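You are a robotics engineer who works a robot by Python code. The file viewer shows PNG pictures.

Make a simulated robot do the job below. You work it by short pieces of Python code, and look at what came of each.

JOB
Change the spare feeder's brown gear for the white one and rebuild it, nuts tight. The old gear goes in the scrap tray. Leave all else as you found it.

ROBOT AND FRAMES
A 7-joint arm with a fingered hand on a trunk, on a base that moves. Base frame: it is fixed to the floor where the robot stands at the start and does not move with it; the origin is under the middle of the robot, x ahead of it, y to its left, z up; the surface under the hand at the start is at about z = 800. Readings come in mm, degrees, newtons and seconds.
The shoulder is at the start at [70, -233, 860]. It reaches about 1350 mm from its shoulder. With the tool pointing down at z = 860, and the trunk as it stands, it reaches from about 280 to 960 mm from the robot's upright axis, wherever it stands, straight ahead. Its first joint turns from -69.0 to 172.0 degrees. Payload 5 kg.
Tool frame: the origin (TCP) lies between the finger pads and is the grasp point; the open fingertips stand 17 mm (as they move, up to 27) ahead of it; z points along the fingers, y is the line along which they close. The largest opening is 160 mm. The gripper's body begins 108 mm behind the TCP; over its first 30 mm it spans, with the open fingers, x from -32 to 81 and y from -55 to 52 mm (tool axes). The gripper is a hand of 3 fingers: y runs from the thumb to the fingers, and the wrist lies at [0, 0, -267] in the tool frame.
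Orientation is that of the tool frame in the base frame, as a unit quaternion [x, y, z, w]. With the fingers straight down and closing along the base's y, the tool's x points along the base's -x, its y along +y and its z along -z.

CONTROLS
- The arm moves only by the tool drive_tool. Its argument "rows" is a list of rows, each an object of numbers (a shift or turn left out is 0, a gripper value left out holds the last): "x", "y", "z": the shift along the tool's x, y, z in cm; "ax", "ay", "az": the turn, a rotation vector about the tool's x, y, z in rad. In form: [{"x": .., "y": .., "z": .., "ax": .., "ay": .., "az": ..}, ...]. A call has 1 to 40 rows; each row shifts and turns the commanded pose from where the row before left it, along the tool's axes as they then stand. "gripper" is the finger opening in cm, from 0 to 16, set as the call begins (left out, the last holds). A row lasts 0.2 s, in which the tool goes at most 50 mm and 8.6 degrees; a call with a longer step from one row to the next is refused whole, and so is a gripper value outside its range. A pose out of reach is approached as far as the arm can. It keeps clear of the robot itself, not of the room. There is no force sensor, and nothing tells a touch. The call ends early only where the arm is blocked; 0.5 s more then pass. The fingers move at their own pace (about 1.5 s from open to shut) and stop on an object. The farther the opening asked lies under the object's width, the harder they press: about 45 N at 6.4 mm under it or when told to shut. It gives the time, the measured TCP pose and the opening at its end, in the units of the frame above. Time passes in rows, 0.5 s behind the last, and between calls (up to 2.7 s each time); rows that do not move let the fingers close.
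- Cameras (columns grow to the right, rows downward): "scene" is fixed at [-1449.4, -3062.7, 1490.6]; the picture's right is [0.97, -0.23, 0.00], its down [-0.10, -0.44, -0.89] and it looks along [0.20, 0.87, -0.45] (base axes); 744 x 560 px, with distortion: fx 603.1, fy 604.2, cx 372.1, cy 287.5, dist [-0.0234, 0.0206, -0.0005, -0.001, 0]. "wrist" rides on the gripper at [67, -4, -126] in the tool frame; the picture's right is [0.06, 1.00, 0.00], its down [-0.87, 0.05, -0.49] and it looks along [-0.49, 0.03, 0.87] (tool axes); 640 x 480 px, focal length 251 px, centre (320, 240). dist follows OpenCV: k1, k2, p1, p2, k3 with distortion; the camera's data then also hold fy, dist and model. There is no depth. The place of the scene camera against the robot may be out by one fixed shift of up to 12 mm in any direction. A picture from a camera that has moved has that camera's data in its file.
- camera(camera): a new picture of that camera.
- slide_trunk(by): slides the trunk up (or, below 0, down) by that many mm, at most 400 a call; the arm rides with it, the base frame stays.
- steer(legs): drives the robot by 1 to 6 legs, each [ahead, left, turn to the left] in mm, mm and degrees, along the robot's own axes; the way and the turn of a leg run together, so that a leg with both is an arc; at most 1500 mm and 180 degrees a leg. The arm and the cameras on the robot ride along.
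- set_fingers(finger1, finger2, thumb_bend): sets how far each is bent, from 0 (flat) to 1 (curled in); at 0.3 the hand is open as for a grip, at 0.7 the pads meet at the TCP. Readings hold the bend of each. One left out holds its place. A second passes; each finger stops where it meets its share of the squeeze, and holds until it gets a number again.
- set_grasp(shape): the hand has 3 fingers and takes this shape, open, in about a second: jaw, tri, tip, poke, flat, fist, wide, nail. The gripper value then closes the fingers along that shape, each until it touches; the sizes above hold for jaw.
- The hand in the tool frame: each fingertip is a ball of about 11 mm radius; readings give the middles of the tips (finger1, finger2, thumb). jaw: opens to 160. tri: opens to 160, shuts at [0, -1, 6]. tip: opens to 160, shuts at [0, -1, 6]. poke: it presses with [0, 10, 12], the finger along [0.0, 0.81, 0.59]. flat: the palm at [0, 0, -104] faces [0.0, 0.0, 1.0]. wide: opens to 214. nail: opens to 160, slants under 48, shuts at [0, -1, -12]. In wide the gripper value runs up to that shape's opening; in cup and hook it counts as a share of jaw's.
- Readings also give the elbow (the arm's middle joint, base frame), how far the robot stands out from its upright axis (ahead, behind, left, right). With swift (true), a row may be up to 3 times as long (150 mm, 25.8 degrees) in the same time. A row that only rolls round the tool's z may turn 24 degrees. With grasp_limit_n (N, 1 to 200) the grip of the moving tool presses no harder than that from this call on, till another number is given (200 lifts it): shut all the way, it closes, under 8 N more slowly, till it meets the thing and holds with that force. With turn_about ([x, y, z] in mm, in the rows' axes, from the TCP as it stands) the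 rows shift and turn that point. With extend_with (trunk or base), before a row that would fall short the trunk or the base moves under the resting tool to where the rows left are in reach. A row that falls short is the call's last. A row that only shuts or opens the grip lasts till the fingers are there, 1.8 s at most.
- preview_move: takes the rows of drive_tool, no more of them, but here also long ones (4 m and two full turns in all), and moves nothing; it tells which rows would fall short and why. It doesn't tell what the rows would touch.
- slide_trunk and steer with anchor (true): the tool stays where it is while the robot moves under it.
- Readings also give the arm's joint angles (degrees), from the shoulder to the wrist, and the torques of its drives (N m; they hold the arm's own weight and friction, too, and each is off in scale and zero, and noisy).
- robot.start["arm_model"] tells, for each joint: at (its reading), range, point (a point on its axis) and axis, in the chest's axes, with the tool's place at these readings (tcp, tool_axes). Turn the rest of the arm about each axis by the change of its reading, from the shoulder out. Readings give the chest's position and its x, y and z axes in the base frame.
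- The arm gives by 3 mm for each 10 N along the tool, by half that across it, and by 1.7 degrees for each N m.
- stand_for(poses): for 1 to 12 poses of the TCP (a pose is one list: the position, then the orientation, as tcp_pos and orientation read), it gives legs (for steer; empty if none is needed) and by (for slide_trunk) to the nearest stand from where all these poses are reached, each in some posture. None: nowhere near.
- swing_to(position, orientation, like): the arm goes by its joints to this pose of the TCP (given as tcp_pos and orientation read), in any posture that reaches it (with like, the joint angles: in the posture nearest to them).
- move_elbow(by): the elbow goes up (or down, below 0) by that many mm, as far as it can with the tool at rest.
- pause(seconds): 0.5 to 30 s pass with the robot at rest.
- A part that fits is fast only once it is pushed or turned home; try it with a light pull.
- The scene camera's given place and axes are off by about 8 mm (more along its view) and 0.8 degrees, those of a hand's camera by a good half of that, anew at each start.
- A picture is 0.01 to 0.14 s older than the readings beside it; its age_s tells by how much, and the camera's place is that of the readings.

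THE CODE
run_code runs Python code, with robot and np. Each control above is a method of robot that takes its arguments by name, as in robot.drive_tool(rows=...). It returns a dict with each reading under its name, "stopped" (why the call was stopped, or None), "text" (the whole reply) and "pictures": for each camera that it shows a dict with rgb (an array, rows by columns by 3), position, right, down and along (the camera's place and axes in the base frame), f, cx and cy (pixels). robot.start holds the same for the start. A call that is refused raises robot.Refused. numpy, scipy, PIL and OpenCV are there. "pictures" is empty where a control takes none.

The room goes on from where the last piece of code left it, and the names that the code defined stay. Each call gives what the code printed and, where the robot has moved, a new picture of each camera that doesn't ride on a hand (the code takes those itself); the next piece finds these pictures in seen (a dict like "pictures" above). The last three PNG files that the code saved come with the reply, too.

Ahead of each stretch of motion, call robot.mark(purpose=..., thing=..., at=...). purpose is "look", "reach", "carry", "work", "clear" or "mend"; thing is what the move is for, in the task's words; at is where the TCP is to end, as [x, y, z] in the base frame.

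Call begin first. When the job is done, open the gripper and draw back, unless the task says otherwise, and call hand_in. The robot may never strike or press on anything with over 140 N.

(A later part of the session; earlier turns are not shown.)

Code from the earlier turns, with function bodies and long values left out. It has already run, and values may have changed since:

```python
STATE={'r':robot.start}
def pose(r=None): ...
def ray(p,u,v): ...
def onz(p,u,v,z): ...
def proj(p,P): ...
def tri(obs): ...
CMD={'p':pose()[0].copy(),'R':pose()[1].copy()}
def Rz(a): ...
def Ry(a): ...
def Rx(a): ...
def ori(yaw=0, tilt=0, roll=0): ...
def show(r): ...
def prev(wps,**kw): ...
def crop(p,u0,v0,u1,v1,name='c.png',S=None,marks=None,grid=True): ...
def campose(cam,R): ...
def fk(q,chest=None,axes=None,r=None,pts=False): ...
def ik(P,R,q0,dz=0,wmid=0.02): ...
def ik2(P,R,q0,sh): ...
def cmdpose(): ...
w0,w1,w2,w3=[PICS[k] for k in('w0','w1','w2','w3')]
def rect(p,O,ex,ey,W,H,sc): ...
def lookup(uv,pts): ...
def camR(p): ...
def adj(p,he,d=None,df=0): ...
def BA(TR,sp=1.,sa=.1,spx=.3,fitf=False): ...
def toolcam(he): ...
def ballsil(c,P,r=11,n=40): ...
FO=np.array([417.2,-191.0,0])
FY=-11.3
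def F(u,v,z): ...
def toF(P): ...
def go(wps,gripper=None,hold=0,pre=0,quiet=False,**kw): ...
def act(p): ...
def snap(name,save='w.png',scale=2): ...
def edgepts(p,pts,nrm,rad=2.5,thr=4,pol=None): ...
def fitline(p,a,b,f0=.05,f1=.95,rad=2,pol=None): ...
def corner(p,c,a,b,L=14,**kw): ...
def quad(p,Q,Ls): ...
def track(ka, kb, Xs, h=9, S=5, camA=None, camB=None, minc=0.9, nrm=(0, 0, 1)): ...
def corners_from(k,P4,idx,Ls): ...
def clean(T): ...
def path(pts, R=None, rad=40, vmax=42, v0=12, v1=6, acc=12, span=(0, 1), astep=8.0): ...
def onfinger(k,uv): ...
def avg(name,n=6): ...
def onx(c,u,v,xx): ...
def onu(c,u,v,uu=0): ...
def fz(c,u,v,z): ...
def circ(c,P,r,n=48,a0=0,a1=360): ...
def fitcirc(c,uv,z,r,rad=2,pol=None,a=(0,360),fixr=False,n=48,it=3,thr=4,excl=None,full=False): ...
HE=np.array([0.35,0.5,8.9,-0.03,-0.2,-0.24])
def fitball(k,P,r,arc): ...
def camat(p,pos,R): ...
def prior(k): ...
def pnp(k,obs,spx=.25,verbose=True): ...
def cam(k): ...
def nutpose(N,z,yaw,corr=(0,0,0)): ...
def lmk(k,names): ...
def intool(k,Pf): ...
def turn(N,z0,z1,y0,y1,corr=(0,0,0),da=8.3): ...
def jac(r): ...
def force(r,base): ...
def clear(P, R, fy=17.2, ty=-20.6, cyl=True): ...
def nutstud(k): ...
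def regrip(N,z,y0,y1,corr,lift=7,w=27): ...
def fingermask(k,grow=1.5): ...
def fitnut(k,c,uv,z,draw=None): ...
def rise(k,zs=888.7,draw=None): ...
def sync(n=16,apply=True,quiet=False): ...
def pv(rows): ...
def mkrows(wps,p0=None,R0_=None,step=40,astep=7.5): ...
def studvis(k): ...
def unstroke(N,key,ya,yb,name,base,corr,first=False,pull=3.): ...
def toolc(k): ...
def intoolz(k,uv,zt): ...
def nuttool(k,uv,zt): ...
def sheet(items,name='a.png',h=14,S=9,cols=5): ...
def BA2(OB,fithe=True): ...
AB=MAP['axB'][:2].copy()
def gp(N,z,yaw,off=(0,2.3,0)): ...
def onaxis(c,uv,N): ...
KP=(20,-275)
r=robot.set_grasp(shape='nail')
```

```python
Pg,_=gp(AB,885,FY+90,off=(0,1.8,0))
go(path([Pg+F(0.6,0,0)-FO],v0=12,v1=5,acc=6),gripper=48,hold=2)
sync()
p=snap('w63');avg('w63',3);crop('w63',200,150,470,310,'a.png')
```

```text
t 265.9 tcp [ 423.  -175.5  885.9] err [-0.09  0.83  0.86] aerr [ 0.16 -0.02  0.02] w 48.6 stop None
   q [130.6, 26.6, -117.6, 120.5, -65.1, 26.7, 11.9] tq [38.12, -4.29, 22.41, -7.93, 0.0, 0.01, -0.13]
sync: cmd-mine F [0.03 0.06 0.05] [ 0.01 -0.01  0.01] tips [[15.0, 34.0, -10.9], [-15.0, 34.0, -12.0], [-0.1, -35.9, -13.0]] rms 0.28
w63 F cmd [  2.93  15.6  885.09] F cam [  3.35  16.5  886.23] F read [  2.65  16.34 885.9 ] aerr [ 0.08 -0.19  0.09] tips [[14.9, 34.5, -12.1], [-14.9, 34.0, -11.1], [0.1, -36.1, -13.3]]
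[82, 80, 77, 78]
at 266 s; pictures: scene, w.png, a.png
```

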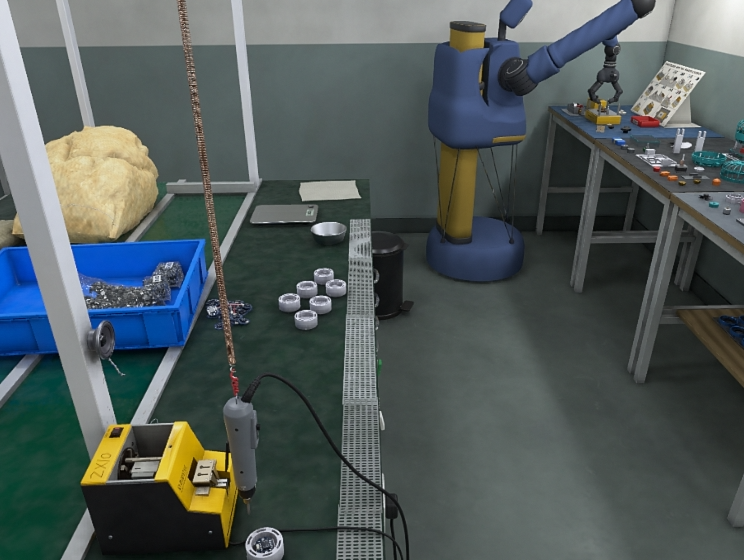

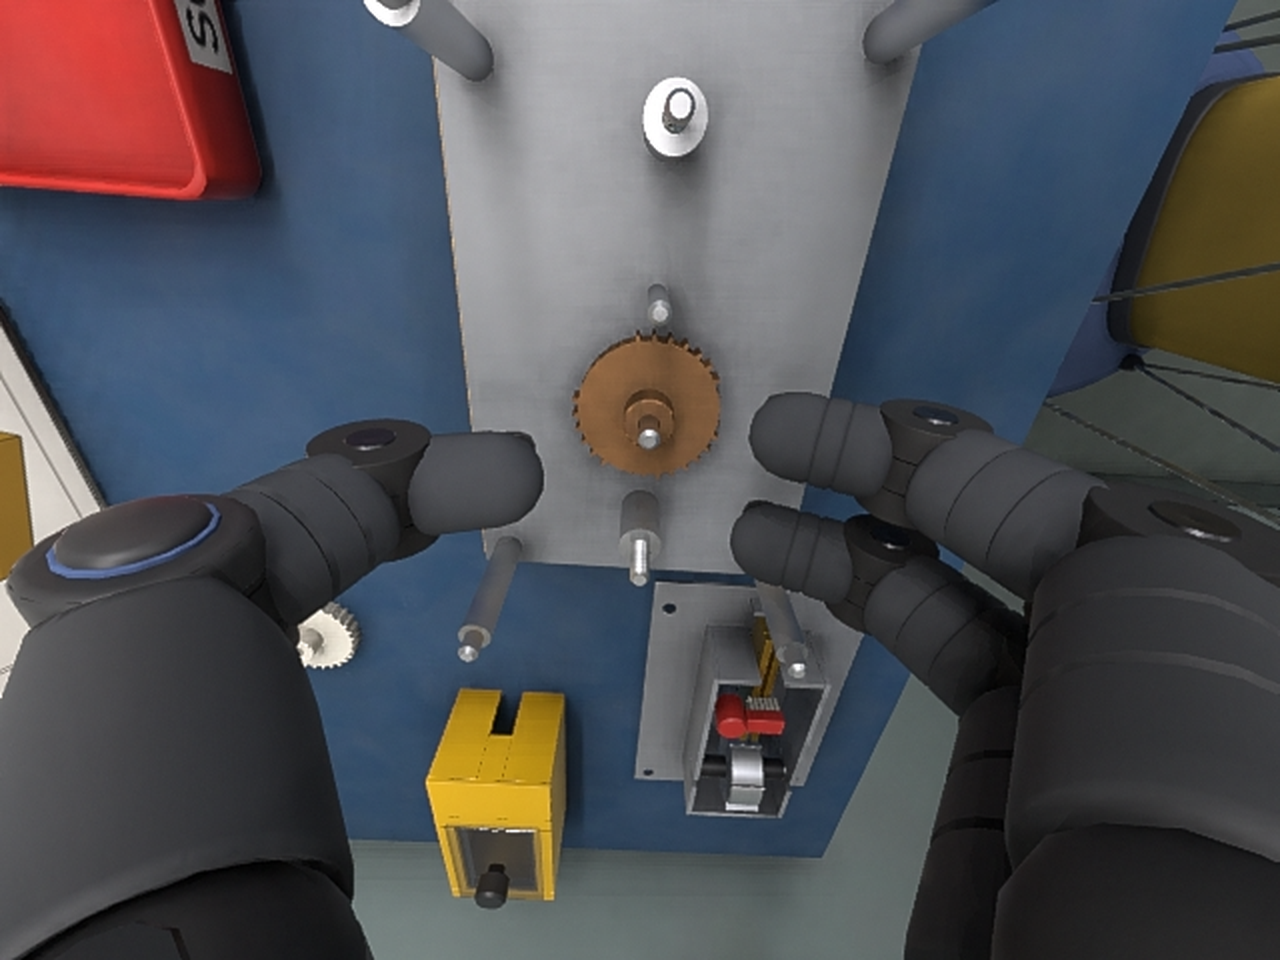

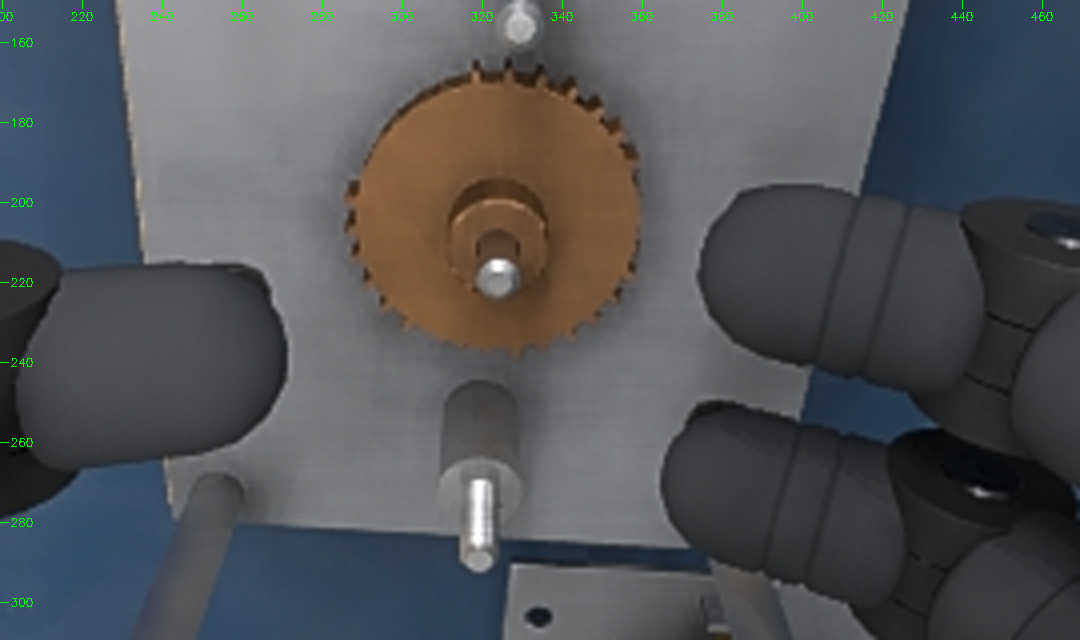

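```python
print(intoolz('w63',(324,219.6),10.6),intoolz('w63',(263,217),-1),intoolz('w63',(373,252),-2))
B_M=[37.5,-4.8,22.5,-7.3,0,0,-.15]
P0=CMD['p'].copy()+F(-0.3,0,0)-FO
r=go([(np.r_[P0[:2],868],None),(np.r_[P0[:2],855],None),(np.r_[P0[:2],848.5],None),(np.r_[P0[:2],845],None)]);print(force(r,B_M))
p=snap('w64',save=None);crop('w64',220,160,440,310,'a.png')
```

```text
[ 1.46  1.33 10.6 ] [  6.21 -30.52  -1.  ] [-10.44  28.99  -2.  ]
t 267.0 tcp [ 421.9 -175.3  846. ] err [-0.95  0.91  1.01] aerr [ 0.15 -0.    0.01] w 48.6 stop None
   q [127.8, 26.2, -118.9, 121.5, -63.6, 22.8, 12.9] tq [39.0, -5.08, 23.31, -6.81, -0.07, -0.05, -0.23]
[ 0.05 -0.13  1.84]
w64 F cmd [  2.64  15.61 844.99] F cam [  1.35  16.46 846.91] F read [  1.53  16.32 846.  ] aerr [ 0.15 -0.15  0.06] tips [[14.9, 34.5, -12.1], [-14.9, 34.0, -11.1], [0.1, -36.1, -13.3]]
at 267 s; pictures: scene, a.png
```

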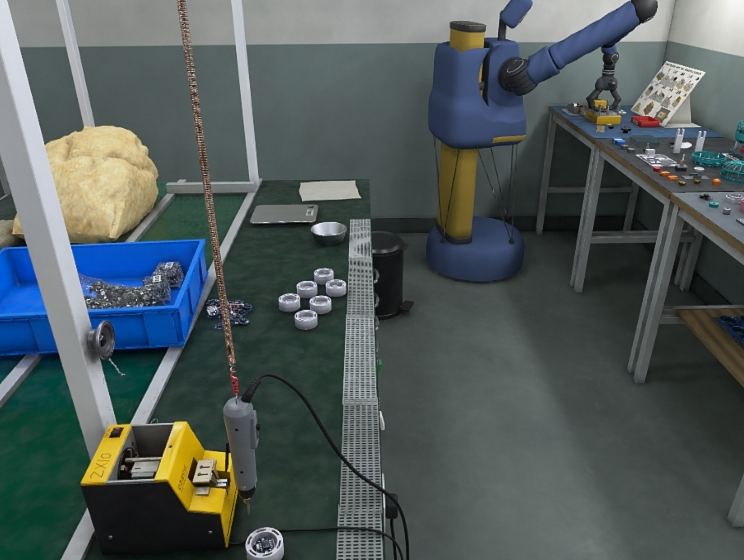

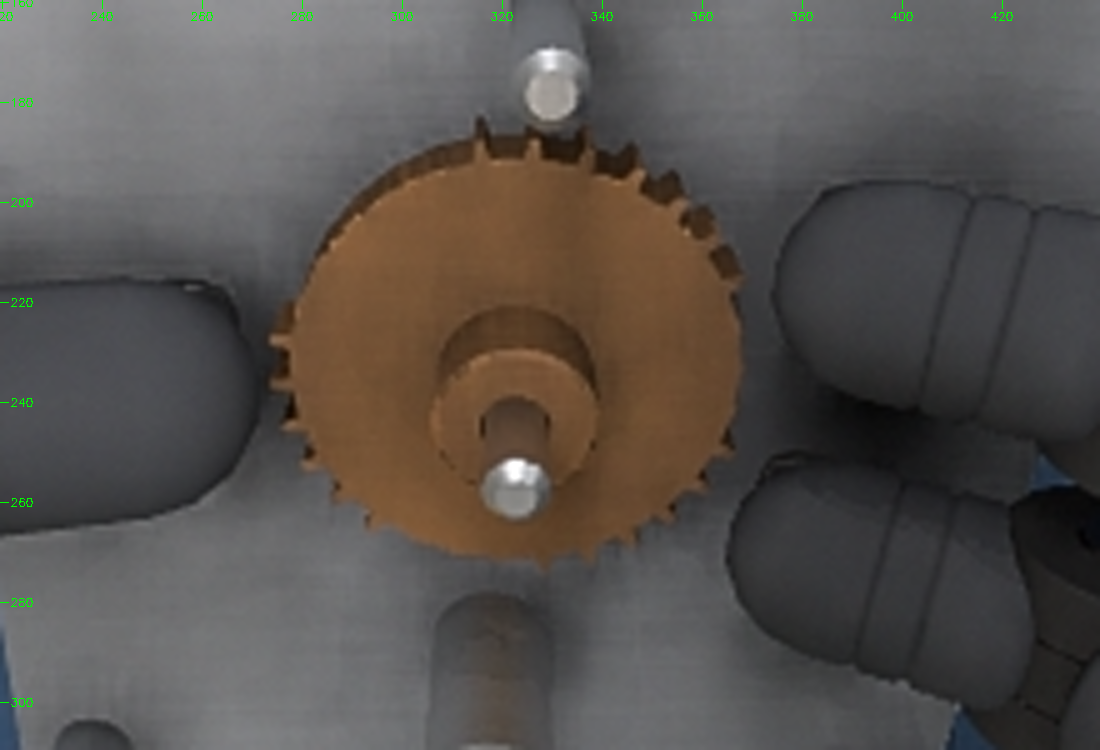

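```python
r=go([(np.r_[P0[:2],842.3],None)]);print(force(r,B_M))
r=go([],gripper=0,grasp_limit_n=5);print(force(r,B_M))
p=snap('w65',save=None);crop('w65',220,160,440,310,'a.png')
robot.mark(purpose='carry',thing="the brown gear to the scrap tray",at=F(178,-100,808).tolist())
r=go([(np.r_[P0[:2],848],None),(np.r_[P0[:2],856],None),(np.r_[P0[:2],860],None)]);print(force(r,B_M))
p=snap('w66',save=None);crop('w66',220,160,440,310,'b.png')
```

```text
t 267.5 tcp [ 422.2 -176.6  845. ] err [-0.65 -0.39  2.71] aerr [0.08 0.08 0.01] w 48.2 stop None
   q [127.5, 26.3, -119.0, 121.4, -63.6, 22.6, 12.7] tq [37.58, -6.0, 21.47, -6.35, -0.2, -0.28, -0.24]
[ 0.95 -0.29 -2.26]
t 268.4 tcp [ 422.2 -176.7  844.7] err [-0.65 -0.49  2.41] aerr [ 0.15 -0.    0.01] w 37.2 stop None
   q [127.5, 26.3, -119.0, 121.4, -63.6, 22.5, 12.7] tq [37.73, -5.92, 21.74, -6.49, -0.11, -0.31, -0.02]
[ 1.01 -0.01 -1.9 ]
w65 F cmd [  2.64  15.61 842.29] F cam [  1.81  15.26 844.87] F read [  2.1  15.  844.7] aerr [ 0.12 -0.13  0.  ] tips [[15.5, 28.7, -12.0], [-14.9, 29.4, -12.0], [0.2, -30.8, -14.7]]
t 269.3 tcp [ 424.  -176.7  858.9] err [ 1.16 -0.49 -1.09] aerr [ 0.15 -0.    0.01] w 36.3 stop None
   q [128.5, 26.5, -118.3, 121.2, -64.3, 24.0, 12.5] tq [38.44, -6.19, 22.9, -8.21, -0.17, -0.35, -0.11]
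[ 1.28 -0.03  0.64]
w66 F cmd [  2.64  15.61 859.99] F cam [  1.25  15.24 858.66] F read [  3.87  15.36 858.9 ] aerr [ 0.03 -0.14  0.08] tips [[15.5, 28.7, -12.0], [-15.3, 28.2, -11.7], [0.1, -30.5, -13.6]]
at 269 s; pictures: scene, a.png, b.png
```

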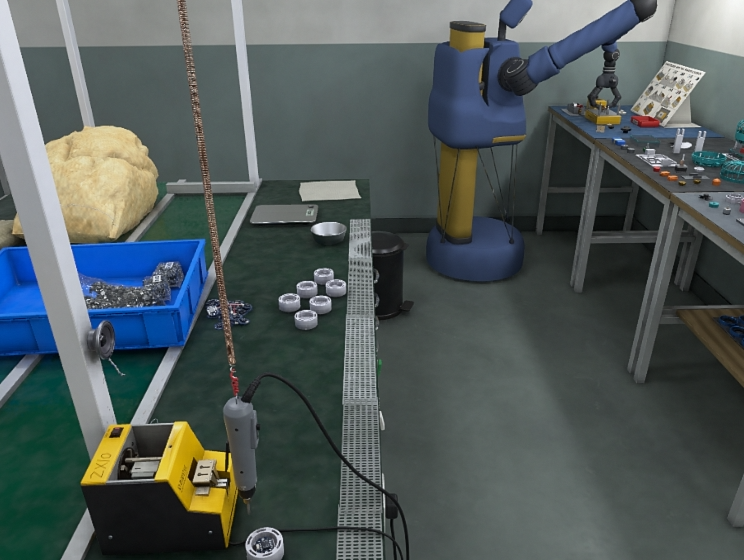

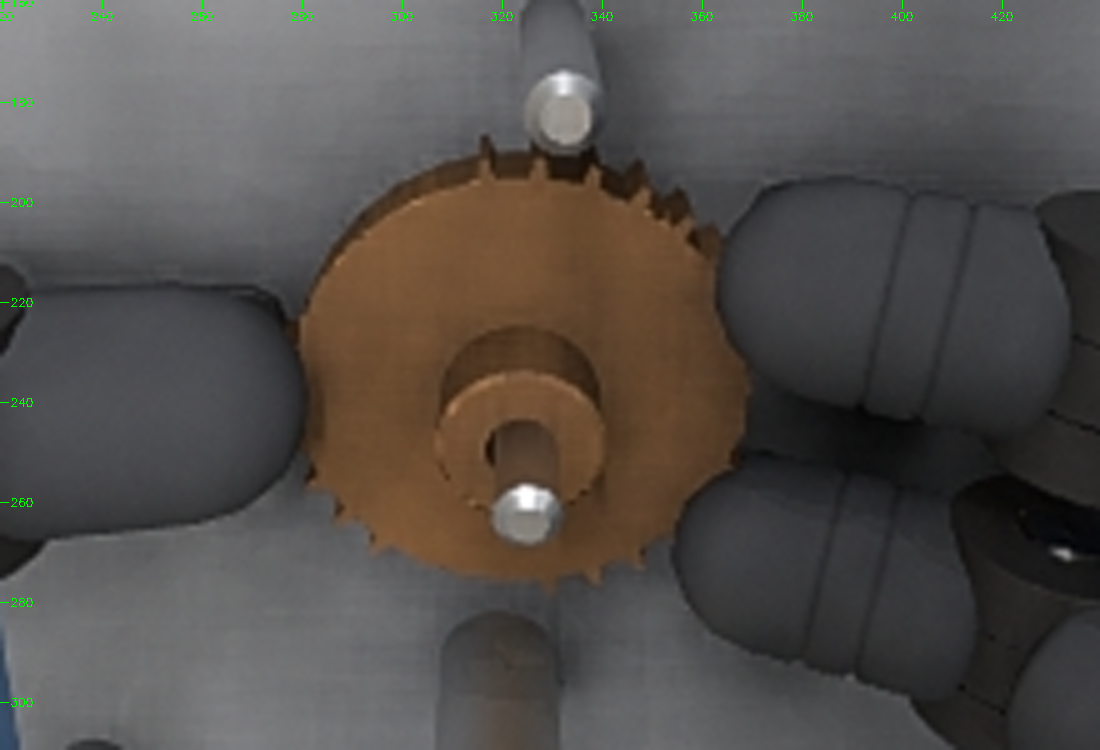

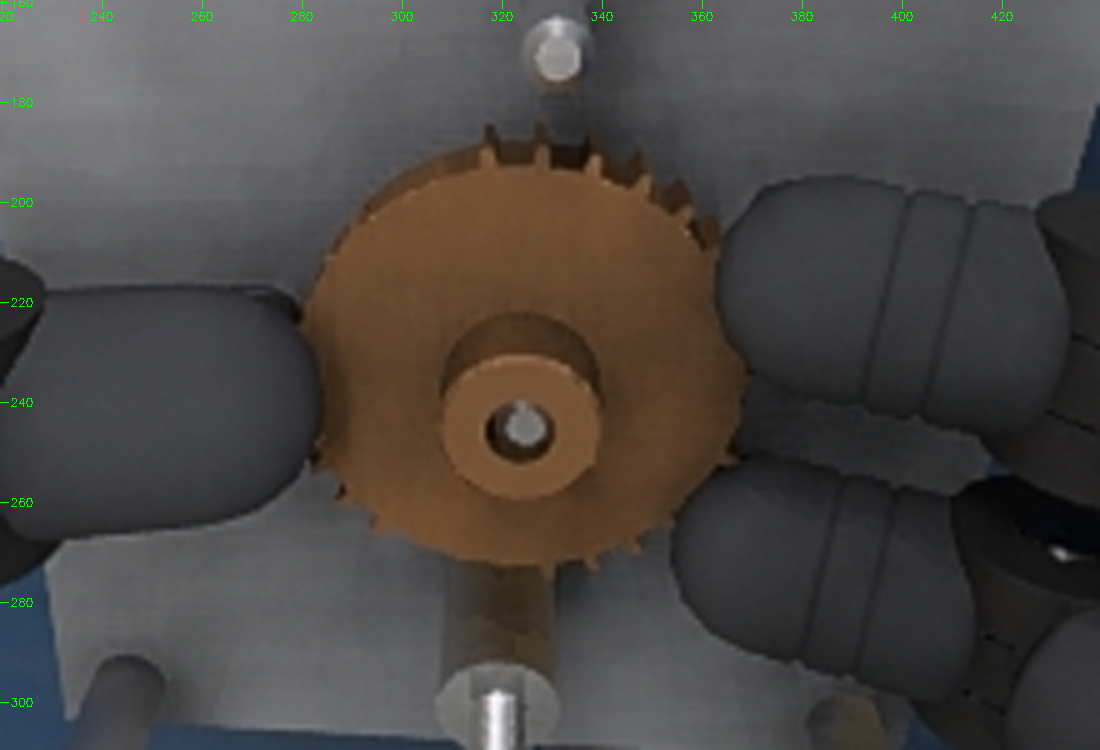

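```python
def hubfit(k,uv,zt=-19,r0=7.7):
    c=toolc(k);q,r_=fitcirc(c,uv,-zt,r0,rad=2.5,a=(0,360));return q.round(2),round(r_,2)
p=snap('w67',save=None);crop('w67',220,160,440,310,'a.png')
print(hubfit('w65',(323.5,249)),hubfit('w66',(324,245)),hubfit('w67',(324,244.5)))
r=robot.pause(seconds=1.5);STATE['r']=r;print(r['clock'],r['width'],r['fingertips'])
p=snap('w68',save=None);crop('w68',220,160,440,310,'b.png');print(hubfit('w68',(324,244)))
```

```text
w67 F cmd [  2.64  15.61 859.99] F cam [  1.25  15.24 858.66] F read [  3.87  15.36 858.9 ] aerr [ 0.03 -0.14  0.08] tips [[15.5, 28.7, -12.0], [-15.3, 28.2, -11.7], [0.1, -30.5, -13.6]]
(array([323.6 , 248.44]), np.float64(7.8)) (array([323.7 , 245.09]), np.float64(7.6)) (array([323.7 , 245.09]), np.float64(7.6))
270.8 36.3 [[15.5, 28.7, -12.0], [-15.3, 28.2, -11.7], [0.1, -30.5, -13.6]]
w68 F cmd [  2.64  15.61 859.99] F cam [  1.2   15.45 858.66] F read [  3.94  15.47 858.8 ] aerr [ 0.03 -0.14  0.1 ] tips [[15.5, 28.7, -12.0], [-15.3, 28.2, -11.7], [0.1, -30.5, -13.6]]
(array([323.8 , 244.95]), np.float64(7.62))
at 271 s; pictures: scene, a.png, b.png
```

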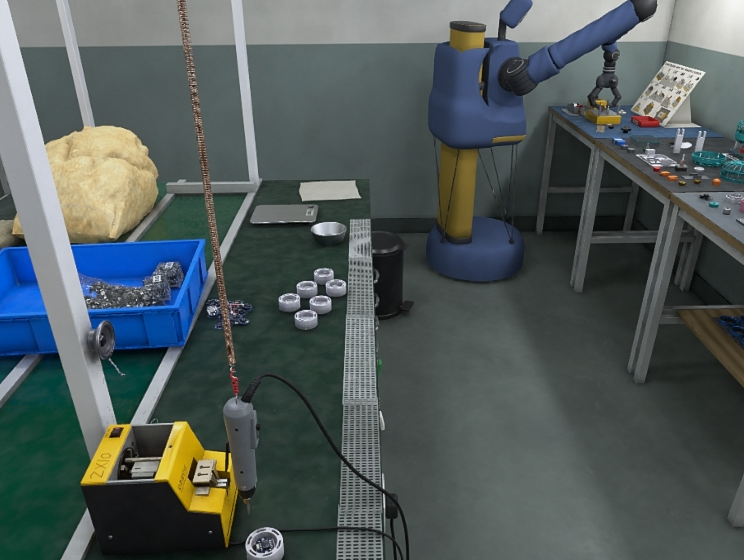

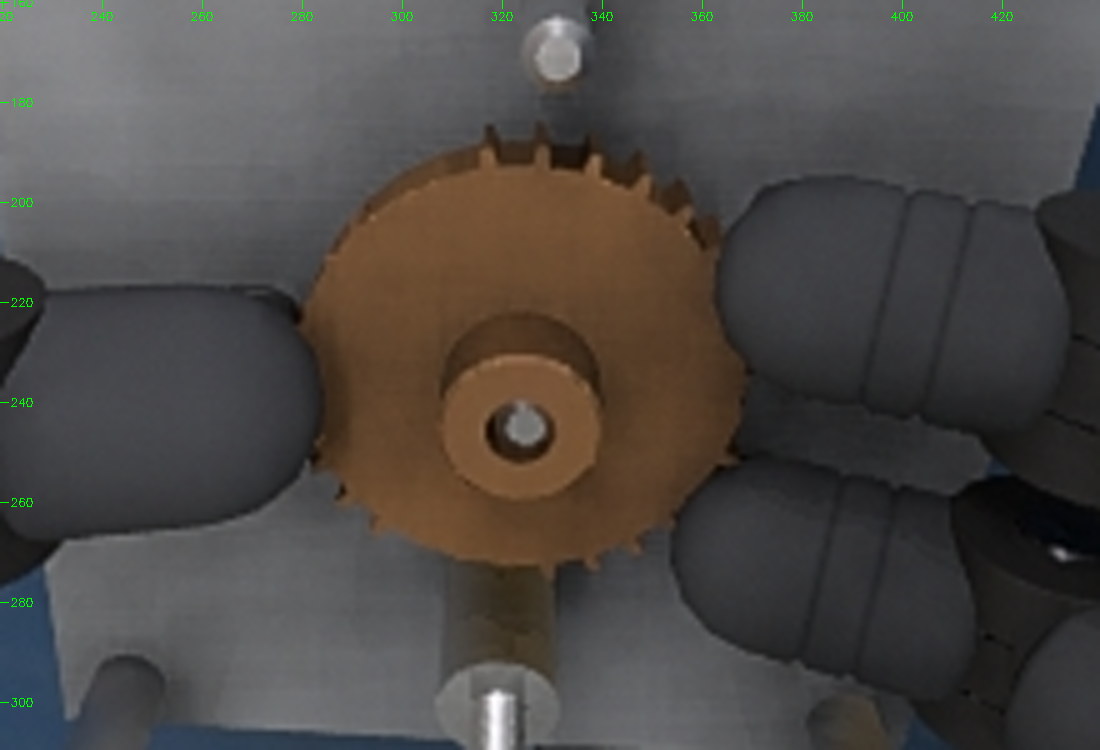

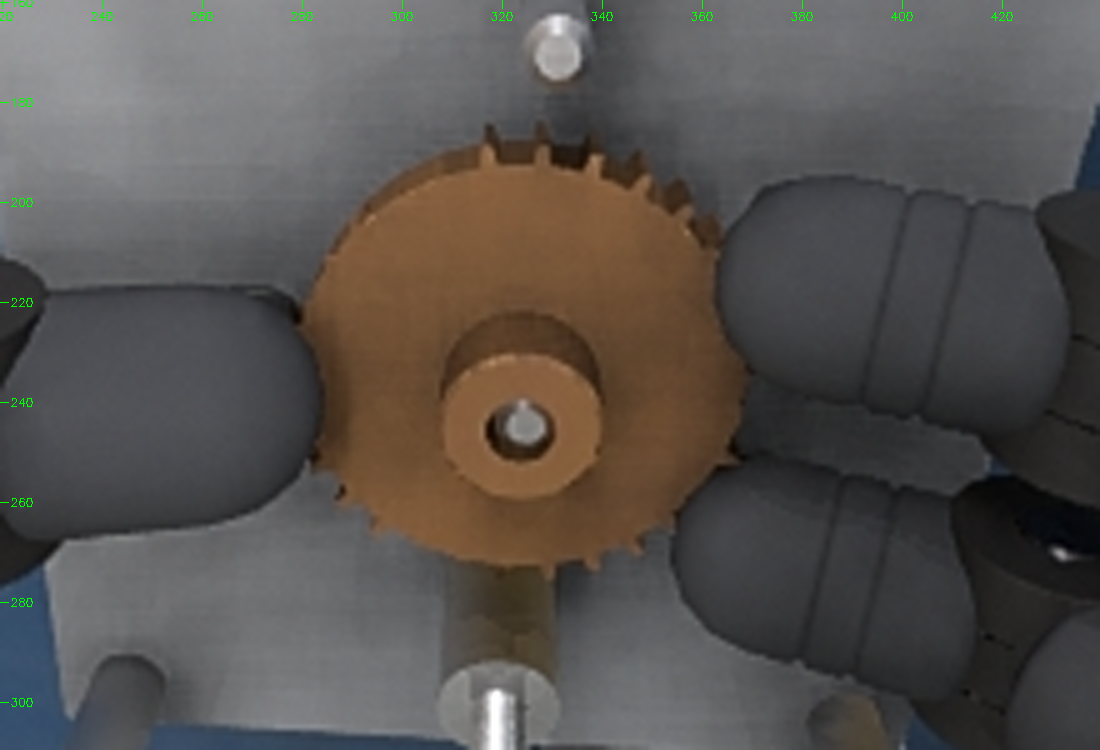

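```python
c0=adj(w0,HE);c49=cam('w49');c2=adj(w2,HE)
for z in(825,830,835):
    print(z,'w0',[fz(c0,*uv,z).round(0).tolist() for uv in[(395,70),(367,181),(310,110),(436,145)]],'w49',[fz(c49,*uv,z).round(0).tolist() for uv in[(132,60),(85,122)]],'w2',[fz(c2,*uv,z).round(0).tolist() for uv in[(338,97),(332,155),(287,122),(383,130)]])
crop('w0',280,30,480,210,'a.png',marks=[(395,70),(367,181),(310,110),(436,145)]);crop('w49',0,0,200,150,'b.png',marks=[(132,60),(85,122)])
```

```text
825 w0 [[135.0, -98.0, 825.0], [233.0, -88.0, 825.0], [184.0, -162.0, 825.0], [182.0, -35.0, 825.0]] w49 [[141.0, -78.0, 825.0], [190.0, -35.0, 825.0]] w2 [[141.0, -98.0, 825.0], [240.0, -97.0, 825.0], [182.0, -162.0, 825.0], [185.0, -32.0, 825.0]]
830 w0 [[136.0, -99.0, 830.0], [232.0, -89.0, 830.0], [184.0, -162.0, 830.0], [181.0, -37.0, 830.0]] w49 [[138.0, -78.0, 830.0], [186.0, -36.0, 830.0]] w2 [[137.0, -99.0, 830.0], [234.0, -97.0, 830.0], [178.0, -161.0, 830.0], [181.0, -34.0, 830.0]]
835 w0 [[136.0, -100.0, 835.0], [231.0, -90.0, 835.0], [184.0, -162.0, 835.0], [181.0, -39.0, 835.0]] w49 [[135.0, -77.0, 835.0], [181.0, -37.0, 835.0]] w2 [[133.0, -99.0, 835.0], [229.0, -97.0, 835.0], [173.0, -160.0, 835.0], [176.0, -35.0, 835.0]]
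at 271 s; pictures: a.png, b.png
```

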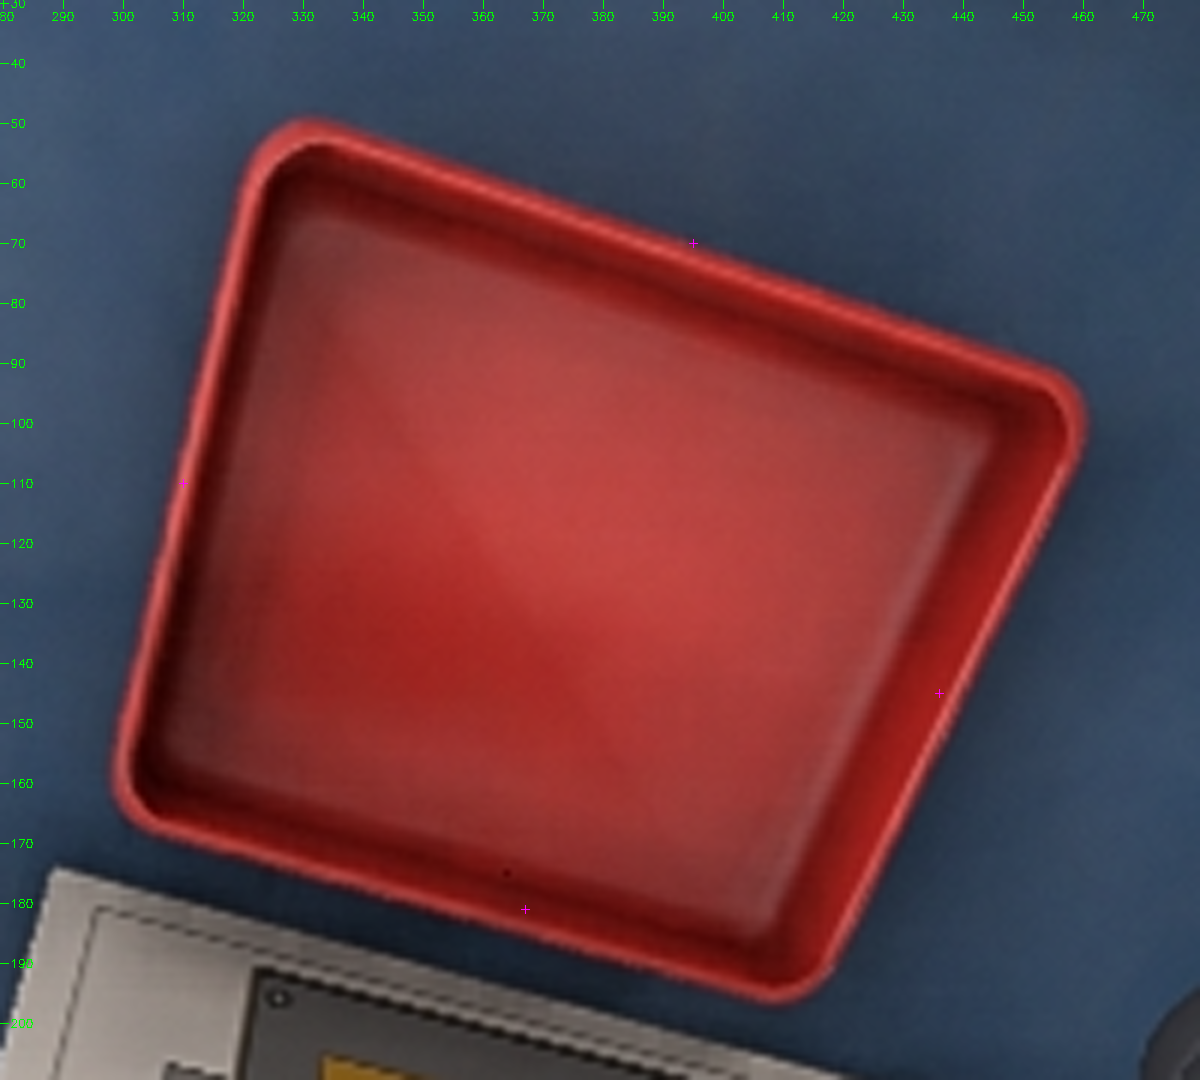

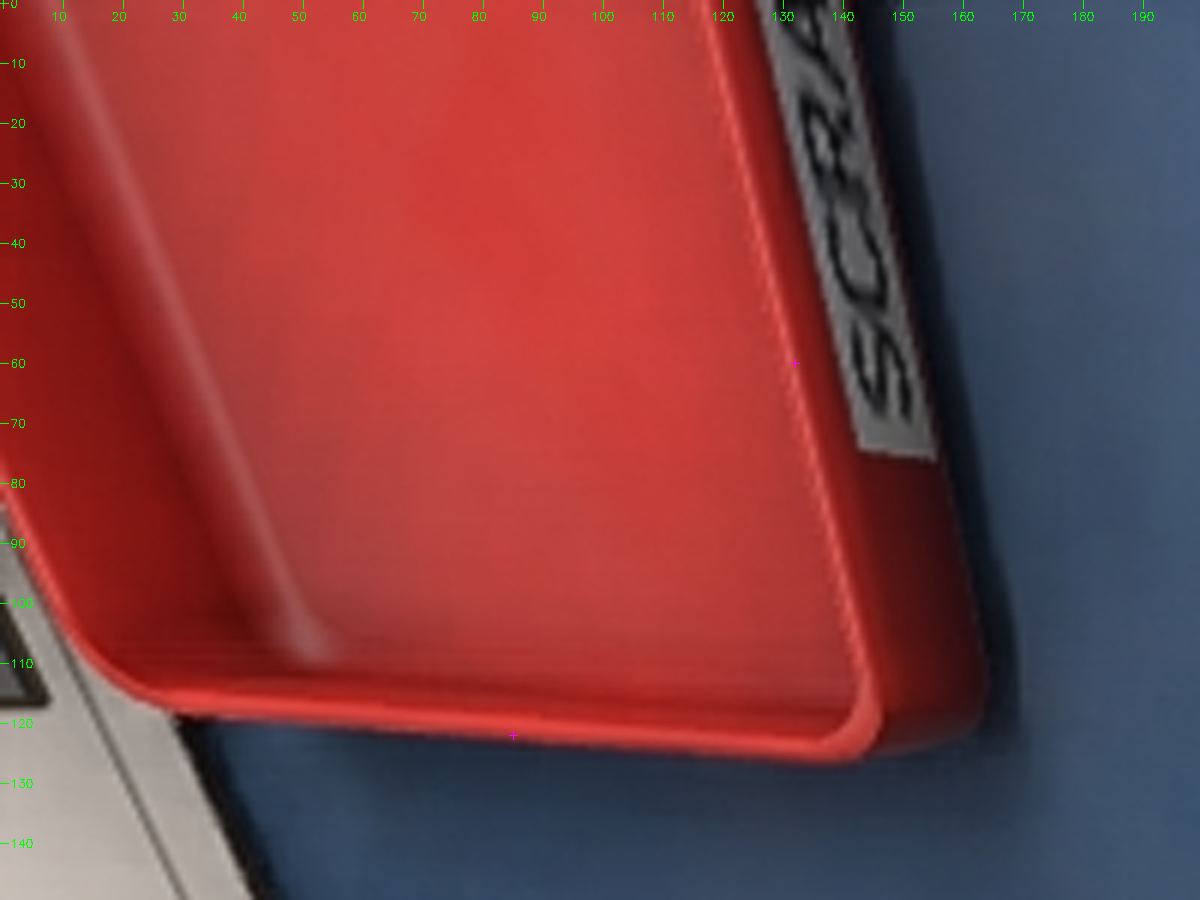

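```python
TP=F(184,-98.5,825)
robot.mark(purpose='carry',thing="the brown gear to the scrap tray",at=TP.tolist())
go([(np.r_[P0[:2],z],None) for z in(868,876,884)]+[(np.r_[P0[:2],896],None)],quiet=True)
wp=path([np.r_[P0[:2],935],TP+[0,0,110],TP+[0,0,25]],R=ori(FY),rad=[22,45],v0=14,span=(.14,.86),v1=10)
go(wp+[(TP+[0,0,15],None),(TP+[0,0,7],None)])
p=snap('w69')
```

```text
t 276.3 tcp [ 577.5 -323.3  830.7] err [-0.8   0.31 -1.31] aerr [0.01 0.12 0.16] w 35.3 stop None
   q [122.7, 33.4, -123.9, 101.5, -70.4, 23.1, 74.8] tq [44.22, -8.61, 26.15, -6.74, 0.03, -0.04, -0.17]
w69 F cmd [183.96 -98.47 832.01] F cam [183.73 -96.51 831.15] F read [183.12 -98.33 830.7 ] aerr [ 0.03 -0.05  0.24] tips [[14.7, 27.9, -11.8], [-15.3, 28.2, -11.7], [0.1, -30.5, -13.6]]
at 276 s; pictures: scene, w.png
```

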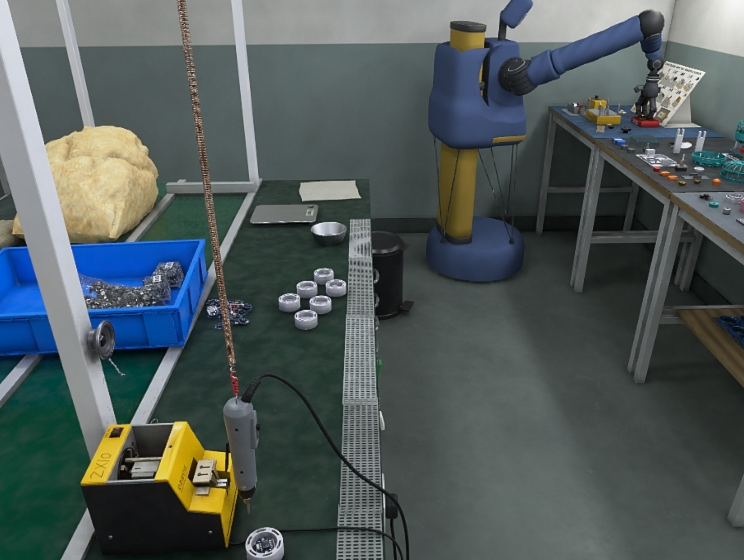

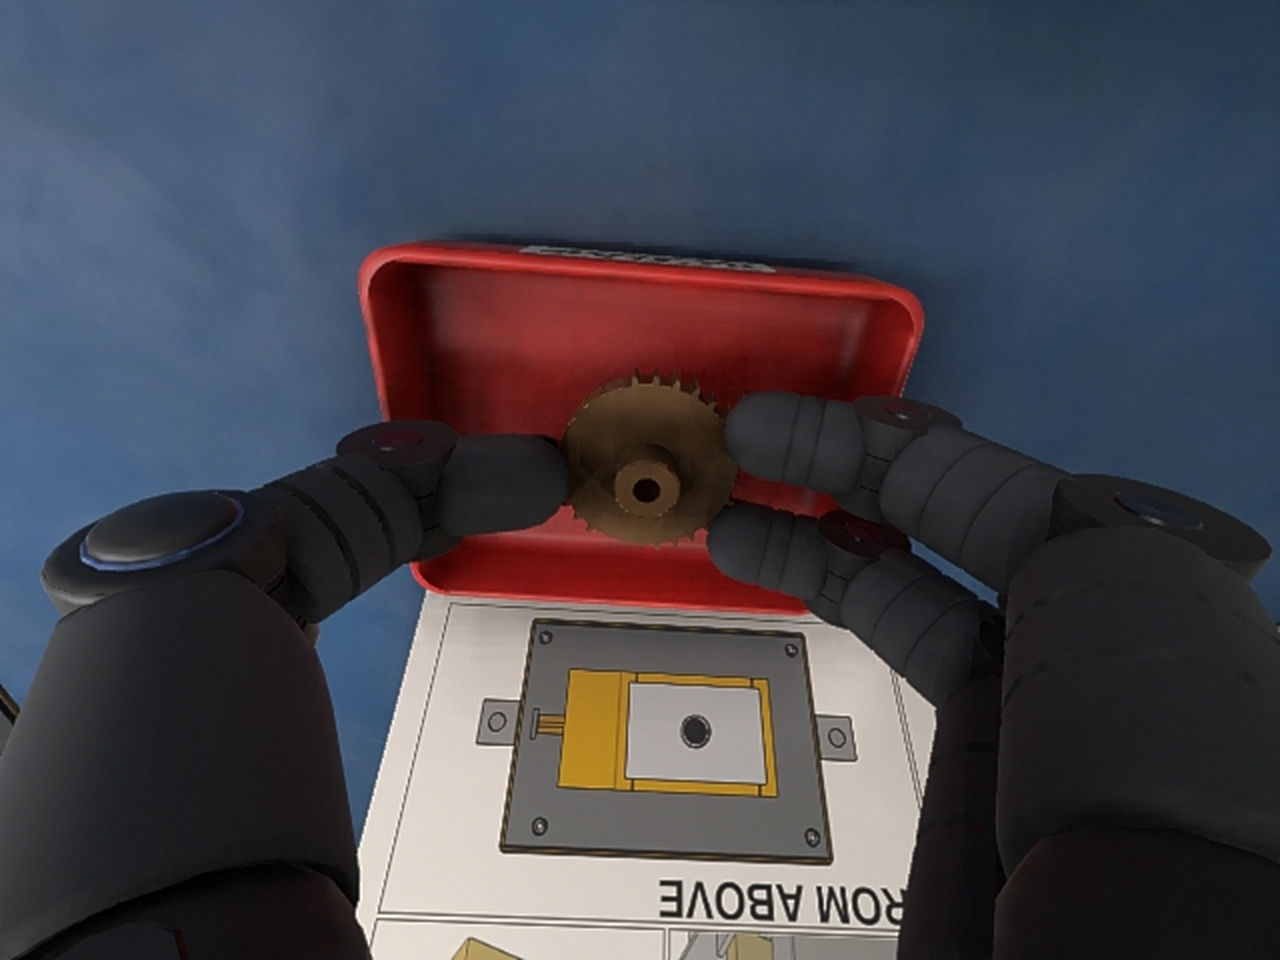

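```python
print(hubfit('w69',(323.5,244.5)))
go([(TP+[0,0,.5],None)],quiet=True)
robot.mark(purpose='clear',thing="the brown gear in the scrap tray",at=(TP+[0,0,40]).tolist())
go([],gripper=47,hold=2)
p=snap('w70',save='a.png')
WG=np.array([173.,177.])
robot.mark(purpose='reach',thing="the white gear",at=F(*WG,802).tolist())
Pg,Rg=gp(WG,845,FY,off=(0,1.8,0))
go(path([TP+[0,0,60],Pg+[0,0,40],Pg],rad=[40,30],v1=8),gripper=48)
p=snap('w71');avg('w71',3);crop('w71',250,150,400,280,'b.png')
```

```text
(array([322.83, 244.1 ]), np.float64(7.63))
t 278.0 tcp [ 580.  -322.2  823.9] err [ 1.7   1.41 -1.61] aerr [ 0.11 -0.01  0.16] w 47.7 stop None
   q [122.2, 33.4, -123.9, 101.5, -70.2, 22.6, 75.0] tq [44.72, -8.27, 25.54, -5.96, -0.07, -0.03, -0.11]
w70 F cmd [183.96 -98.47 825.51] F cam [183.9  -95.89 825.86] F read [185.35 -96.76 823.9 ] aerr [ 0.02 -0.13  0.15] tips [[15.7, 33.9, -10.5], [-15.6, 34.2, -11.1], [-0.4, -35.7, -12.1]]
t 280.8 tcp [622.2 -52.1 847.1] err [1.06 0.96 2.09] aerr [0.01 0.12 0.16] w 48.7 stop None
   q [117.7, 9.3, -116.5, 85.3, -70.7, 28.6, 85.3] tq [48.92, 0.42, 24.27, -9.19, -0.07, -0.14, -0.07]
w71 F cmd [172.96 175.23 845.01] F cam [173.86 177.74 847.95] F read [173.81 176.38 847.1 ] aerr [-0.05 -0.03  0.18] tips [[14.7, 35.6, -11.2], [-14.4, 35.3, -10.7], [-0.4, -35.7, -12.1]]
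[71, 74, 74, 74]
at 281 s; pictures: scene, a.png, w.png, b.png
```

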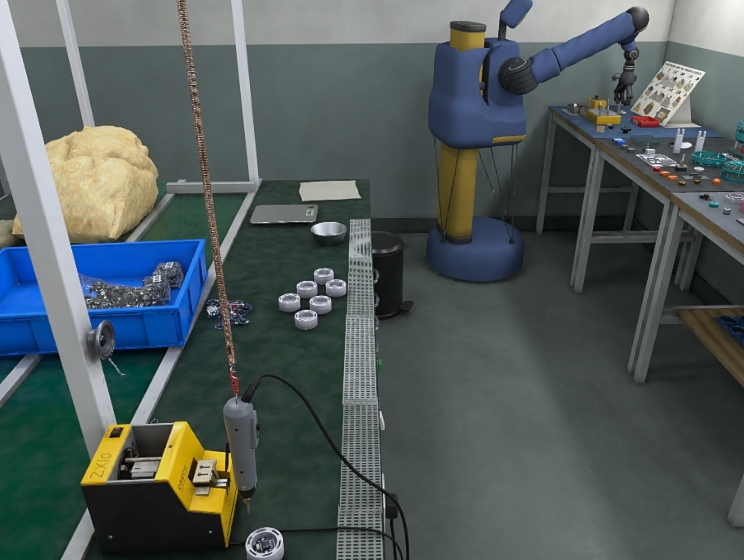

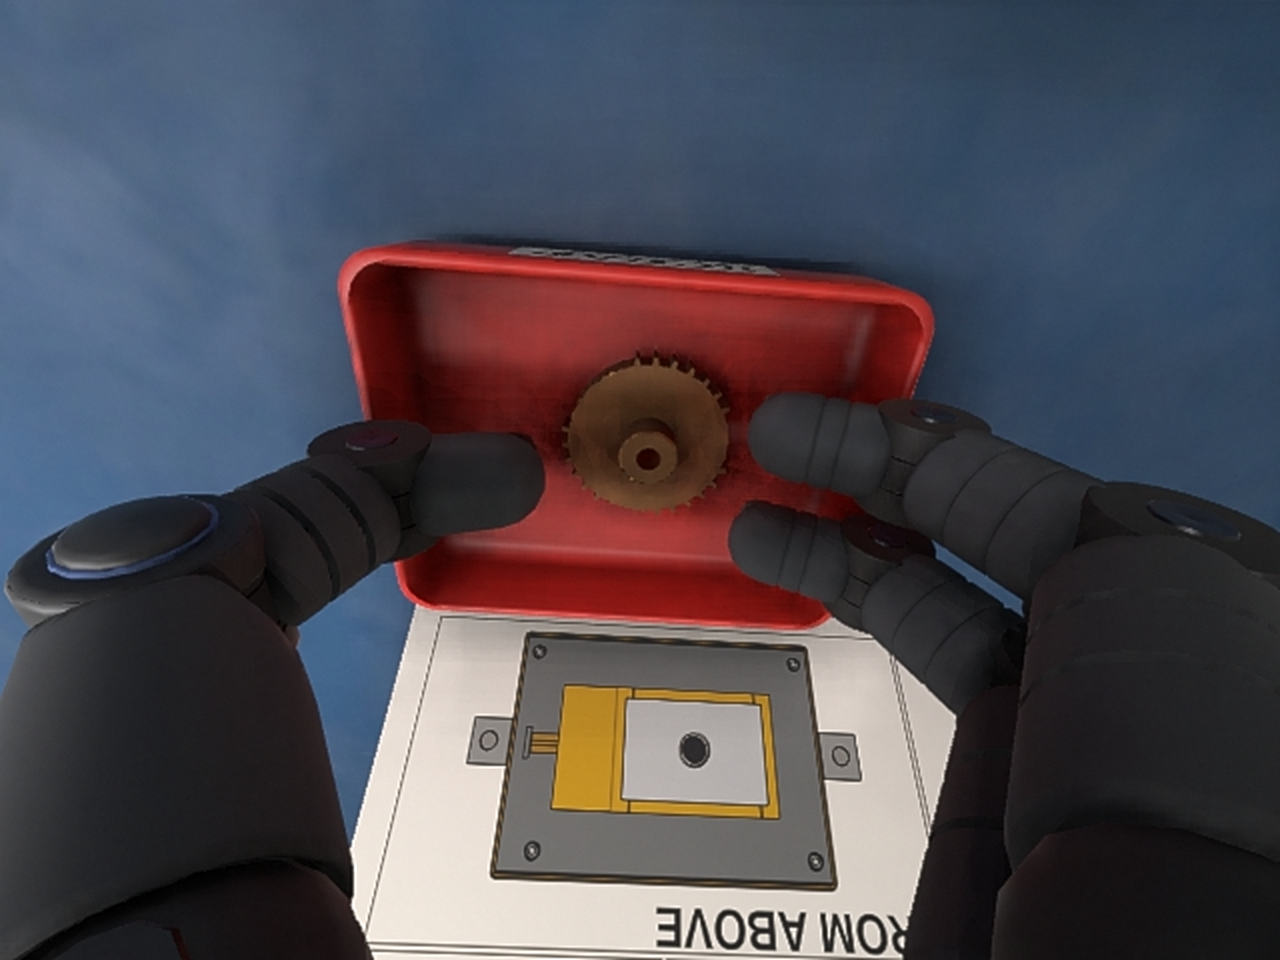

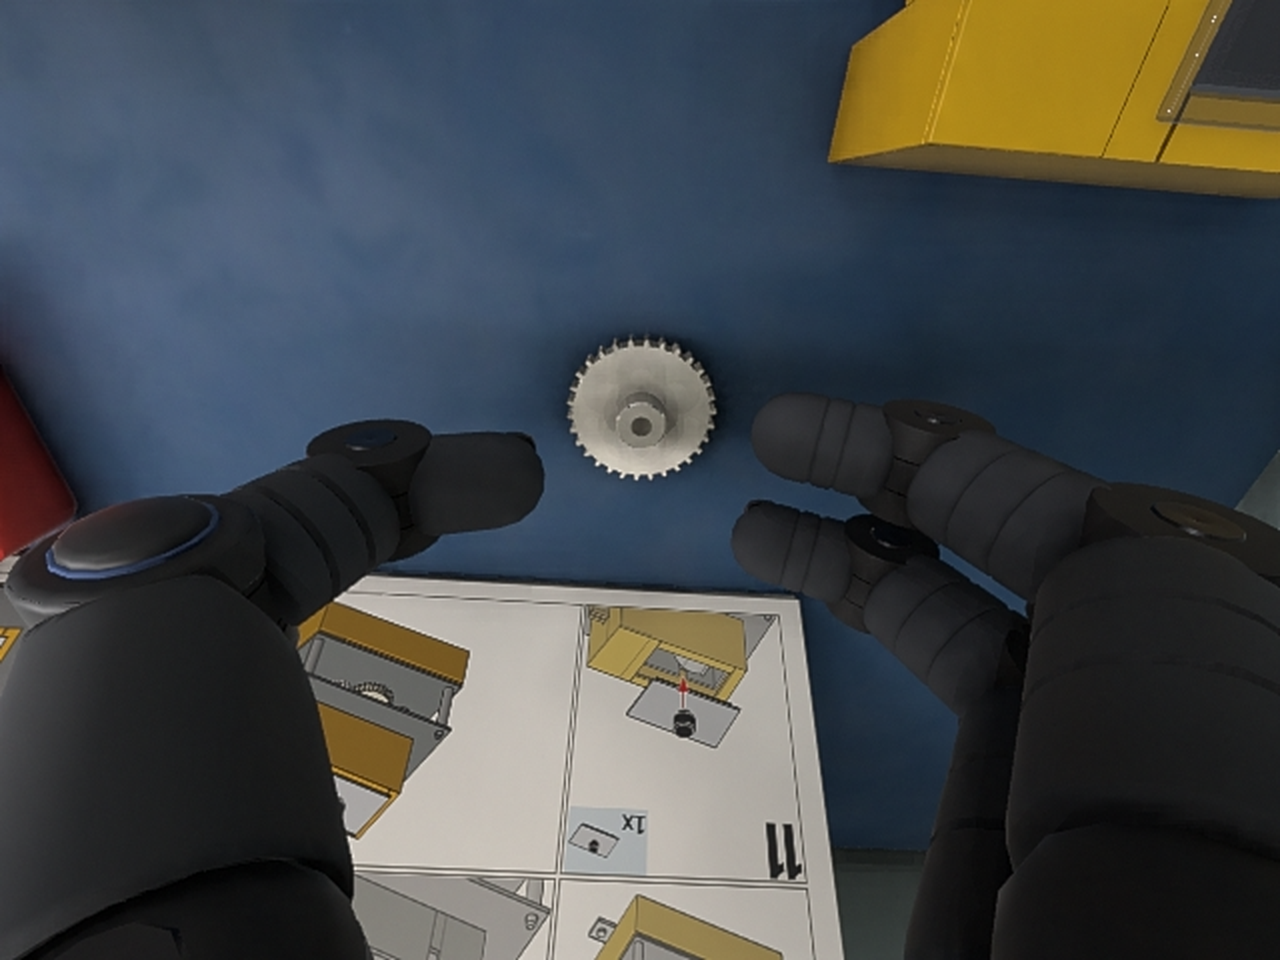

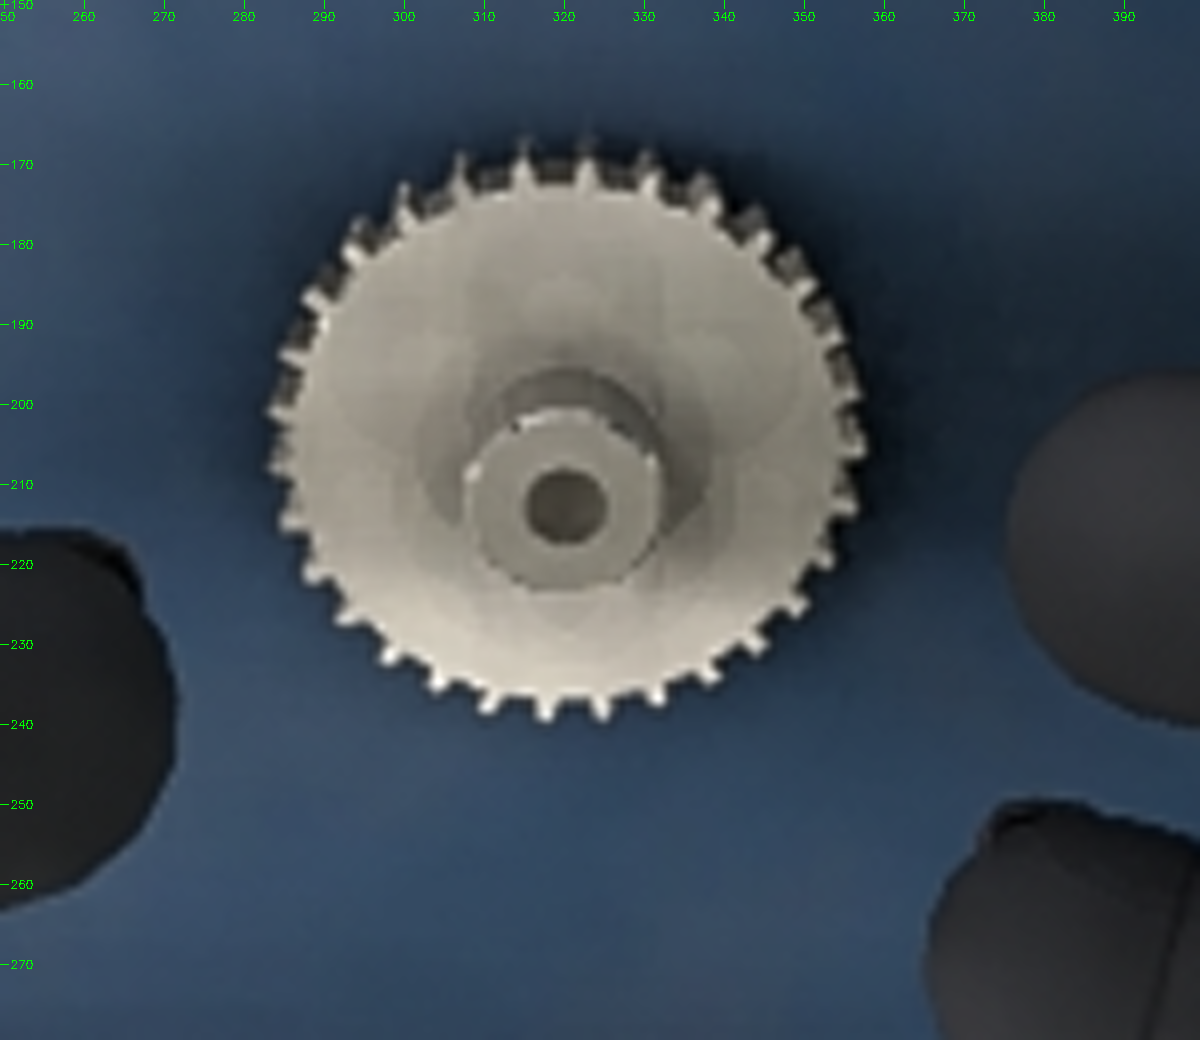

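```python
sync()
q,r_=fitcirc(toolc('w71'),(320.2,212.8),-27.3,3.3,pol=(1,1,1));g=intoolz('w71',q,27.3);print(q,r_,g)
d=CMD['R']@np.array([g[0]-0,g[1]-1.6,0]);P0=CMD['p']+d;print(toF(P0))
B_W=[48.5,0.4,24.3,-7.5,-.07,-.14,-.1]
r=go([(np.r_[P0[:2],z],ori(FY)) for z in(830,816,807,802.5)]);print(force(r,B_W))
p=snap('w72',save=None);crop('w72',220,160,440,310,'a.png')
q,r_=fitcirc(toolc('w72'),(323,245),16.5,3.3,rad=3,pol=(1,1,1));print(q,r_,intoolz('w72',q,-16.5))
```

```text
sync: cmd-mine F [ 0.1  -0.03 -0.14] [ 0.  0. -0.] tips [[14.9, 34.7, -11.1], [-14.9, 35.0, -11.0], [-0.1, -36.1, -13.1]] rms 0.26
[320.26 212.95] 3.2099369635470736 [-1.78 -0.63 27.3 ]
[174.84 172.97 844.87]
t 281.9 tcp [622.6 -54.  802. ] err [ 0.04  1.62 -0.47] aerr [ 0.11 -0.01  0.17] w 48.7 stop None
   q [114.6, 9.6, -116.8, 85.9, -69.3, 25.4, 85.9] tq [50.29, -1.03, 24.56, -7.56, -0.12, -0.14, -0.02]
[-0.24  0.07  1.21]
w72 F cmd [174.85 173.   802.47] F cam [173.19 176.05 803.36] F read [174.57 174.59 802.  ] aerr [-0.07 -0.04  0.21] tips [[14.7, 35.6, -11.2], [-14.4, 35.3, -10.7], [-0.4, -35.7, -12.1]]
[324.48 247.12] 3.267732807552943 [ -0.39   1.4  -16.5 ]
at 282 s; pictures: scene, a.png
```

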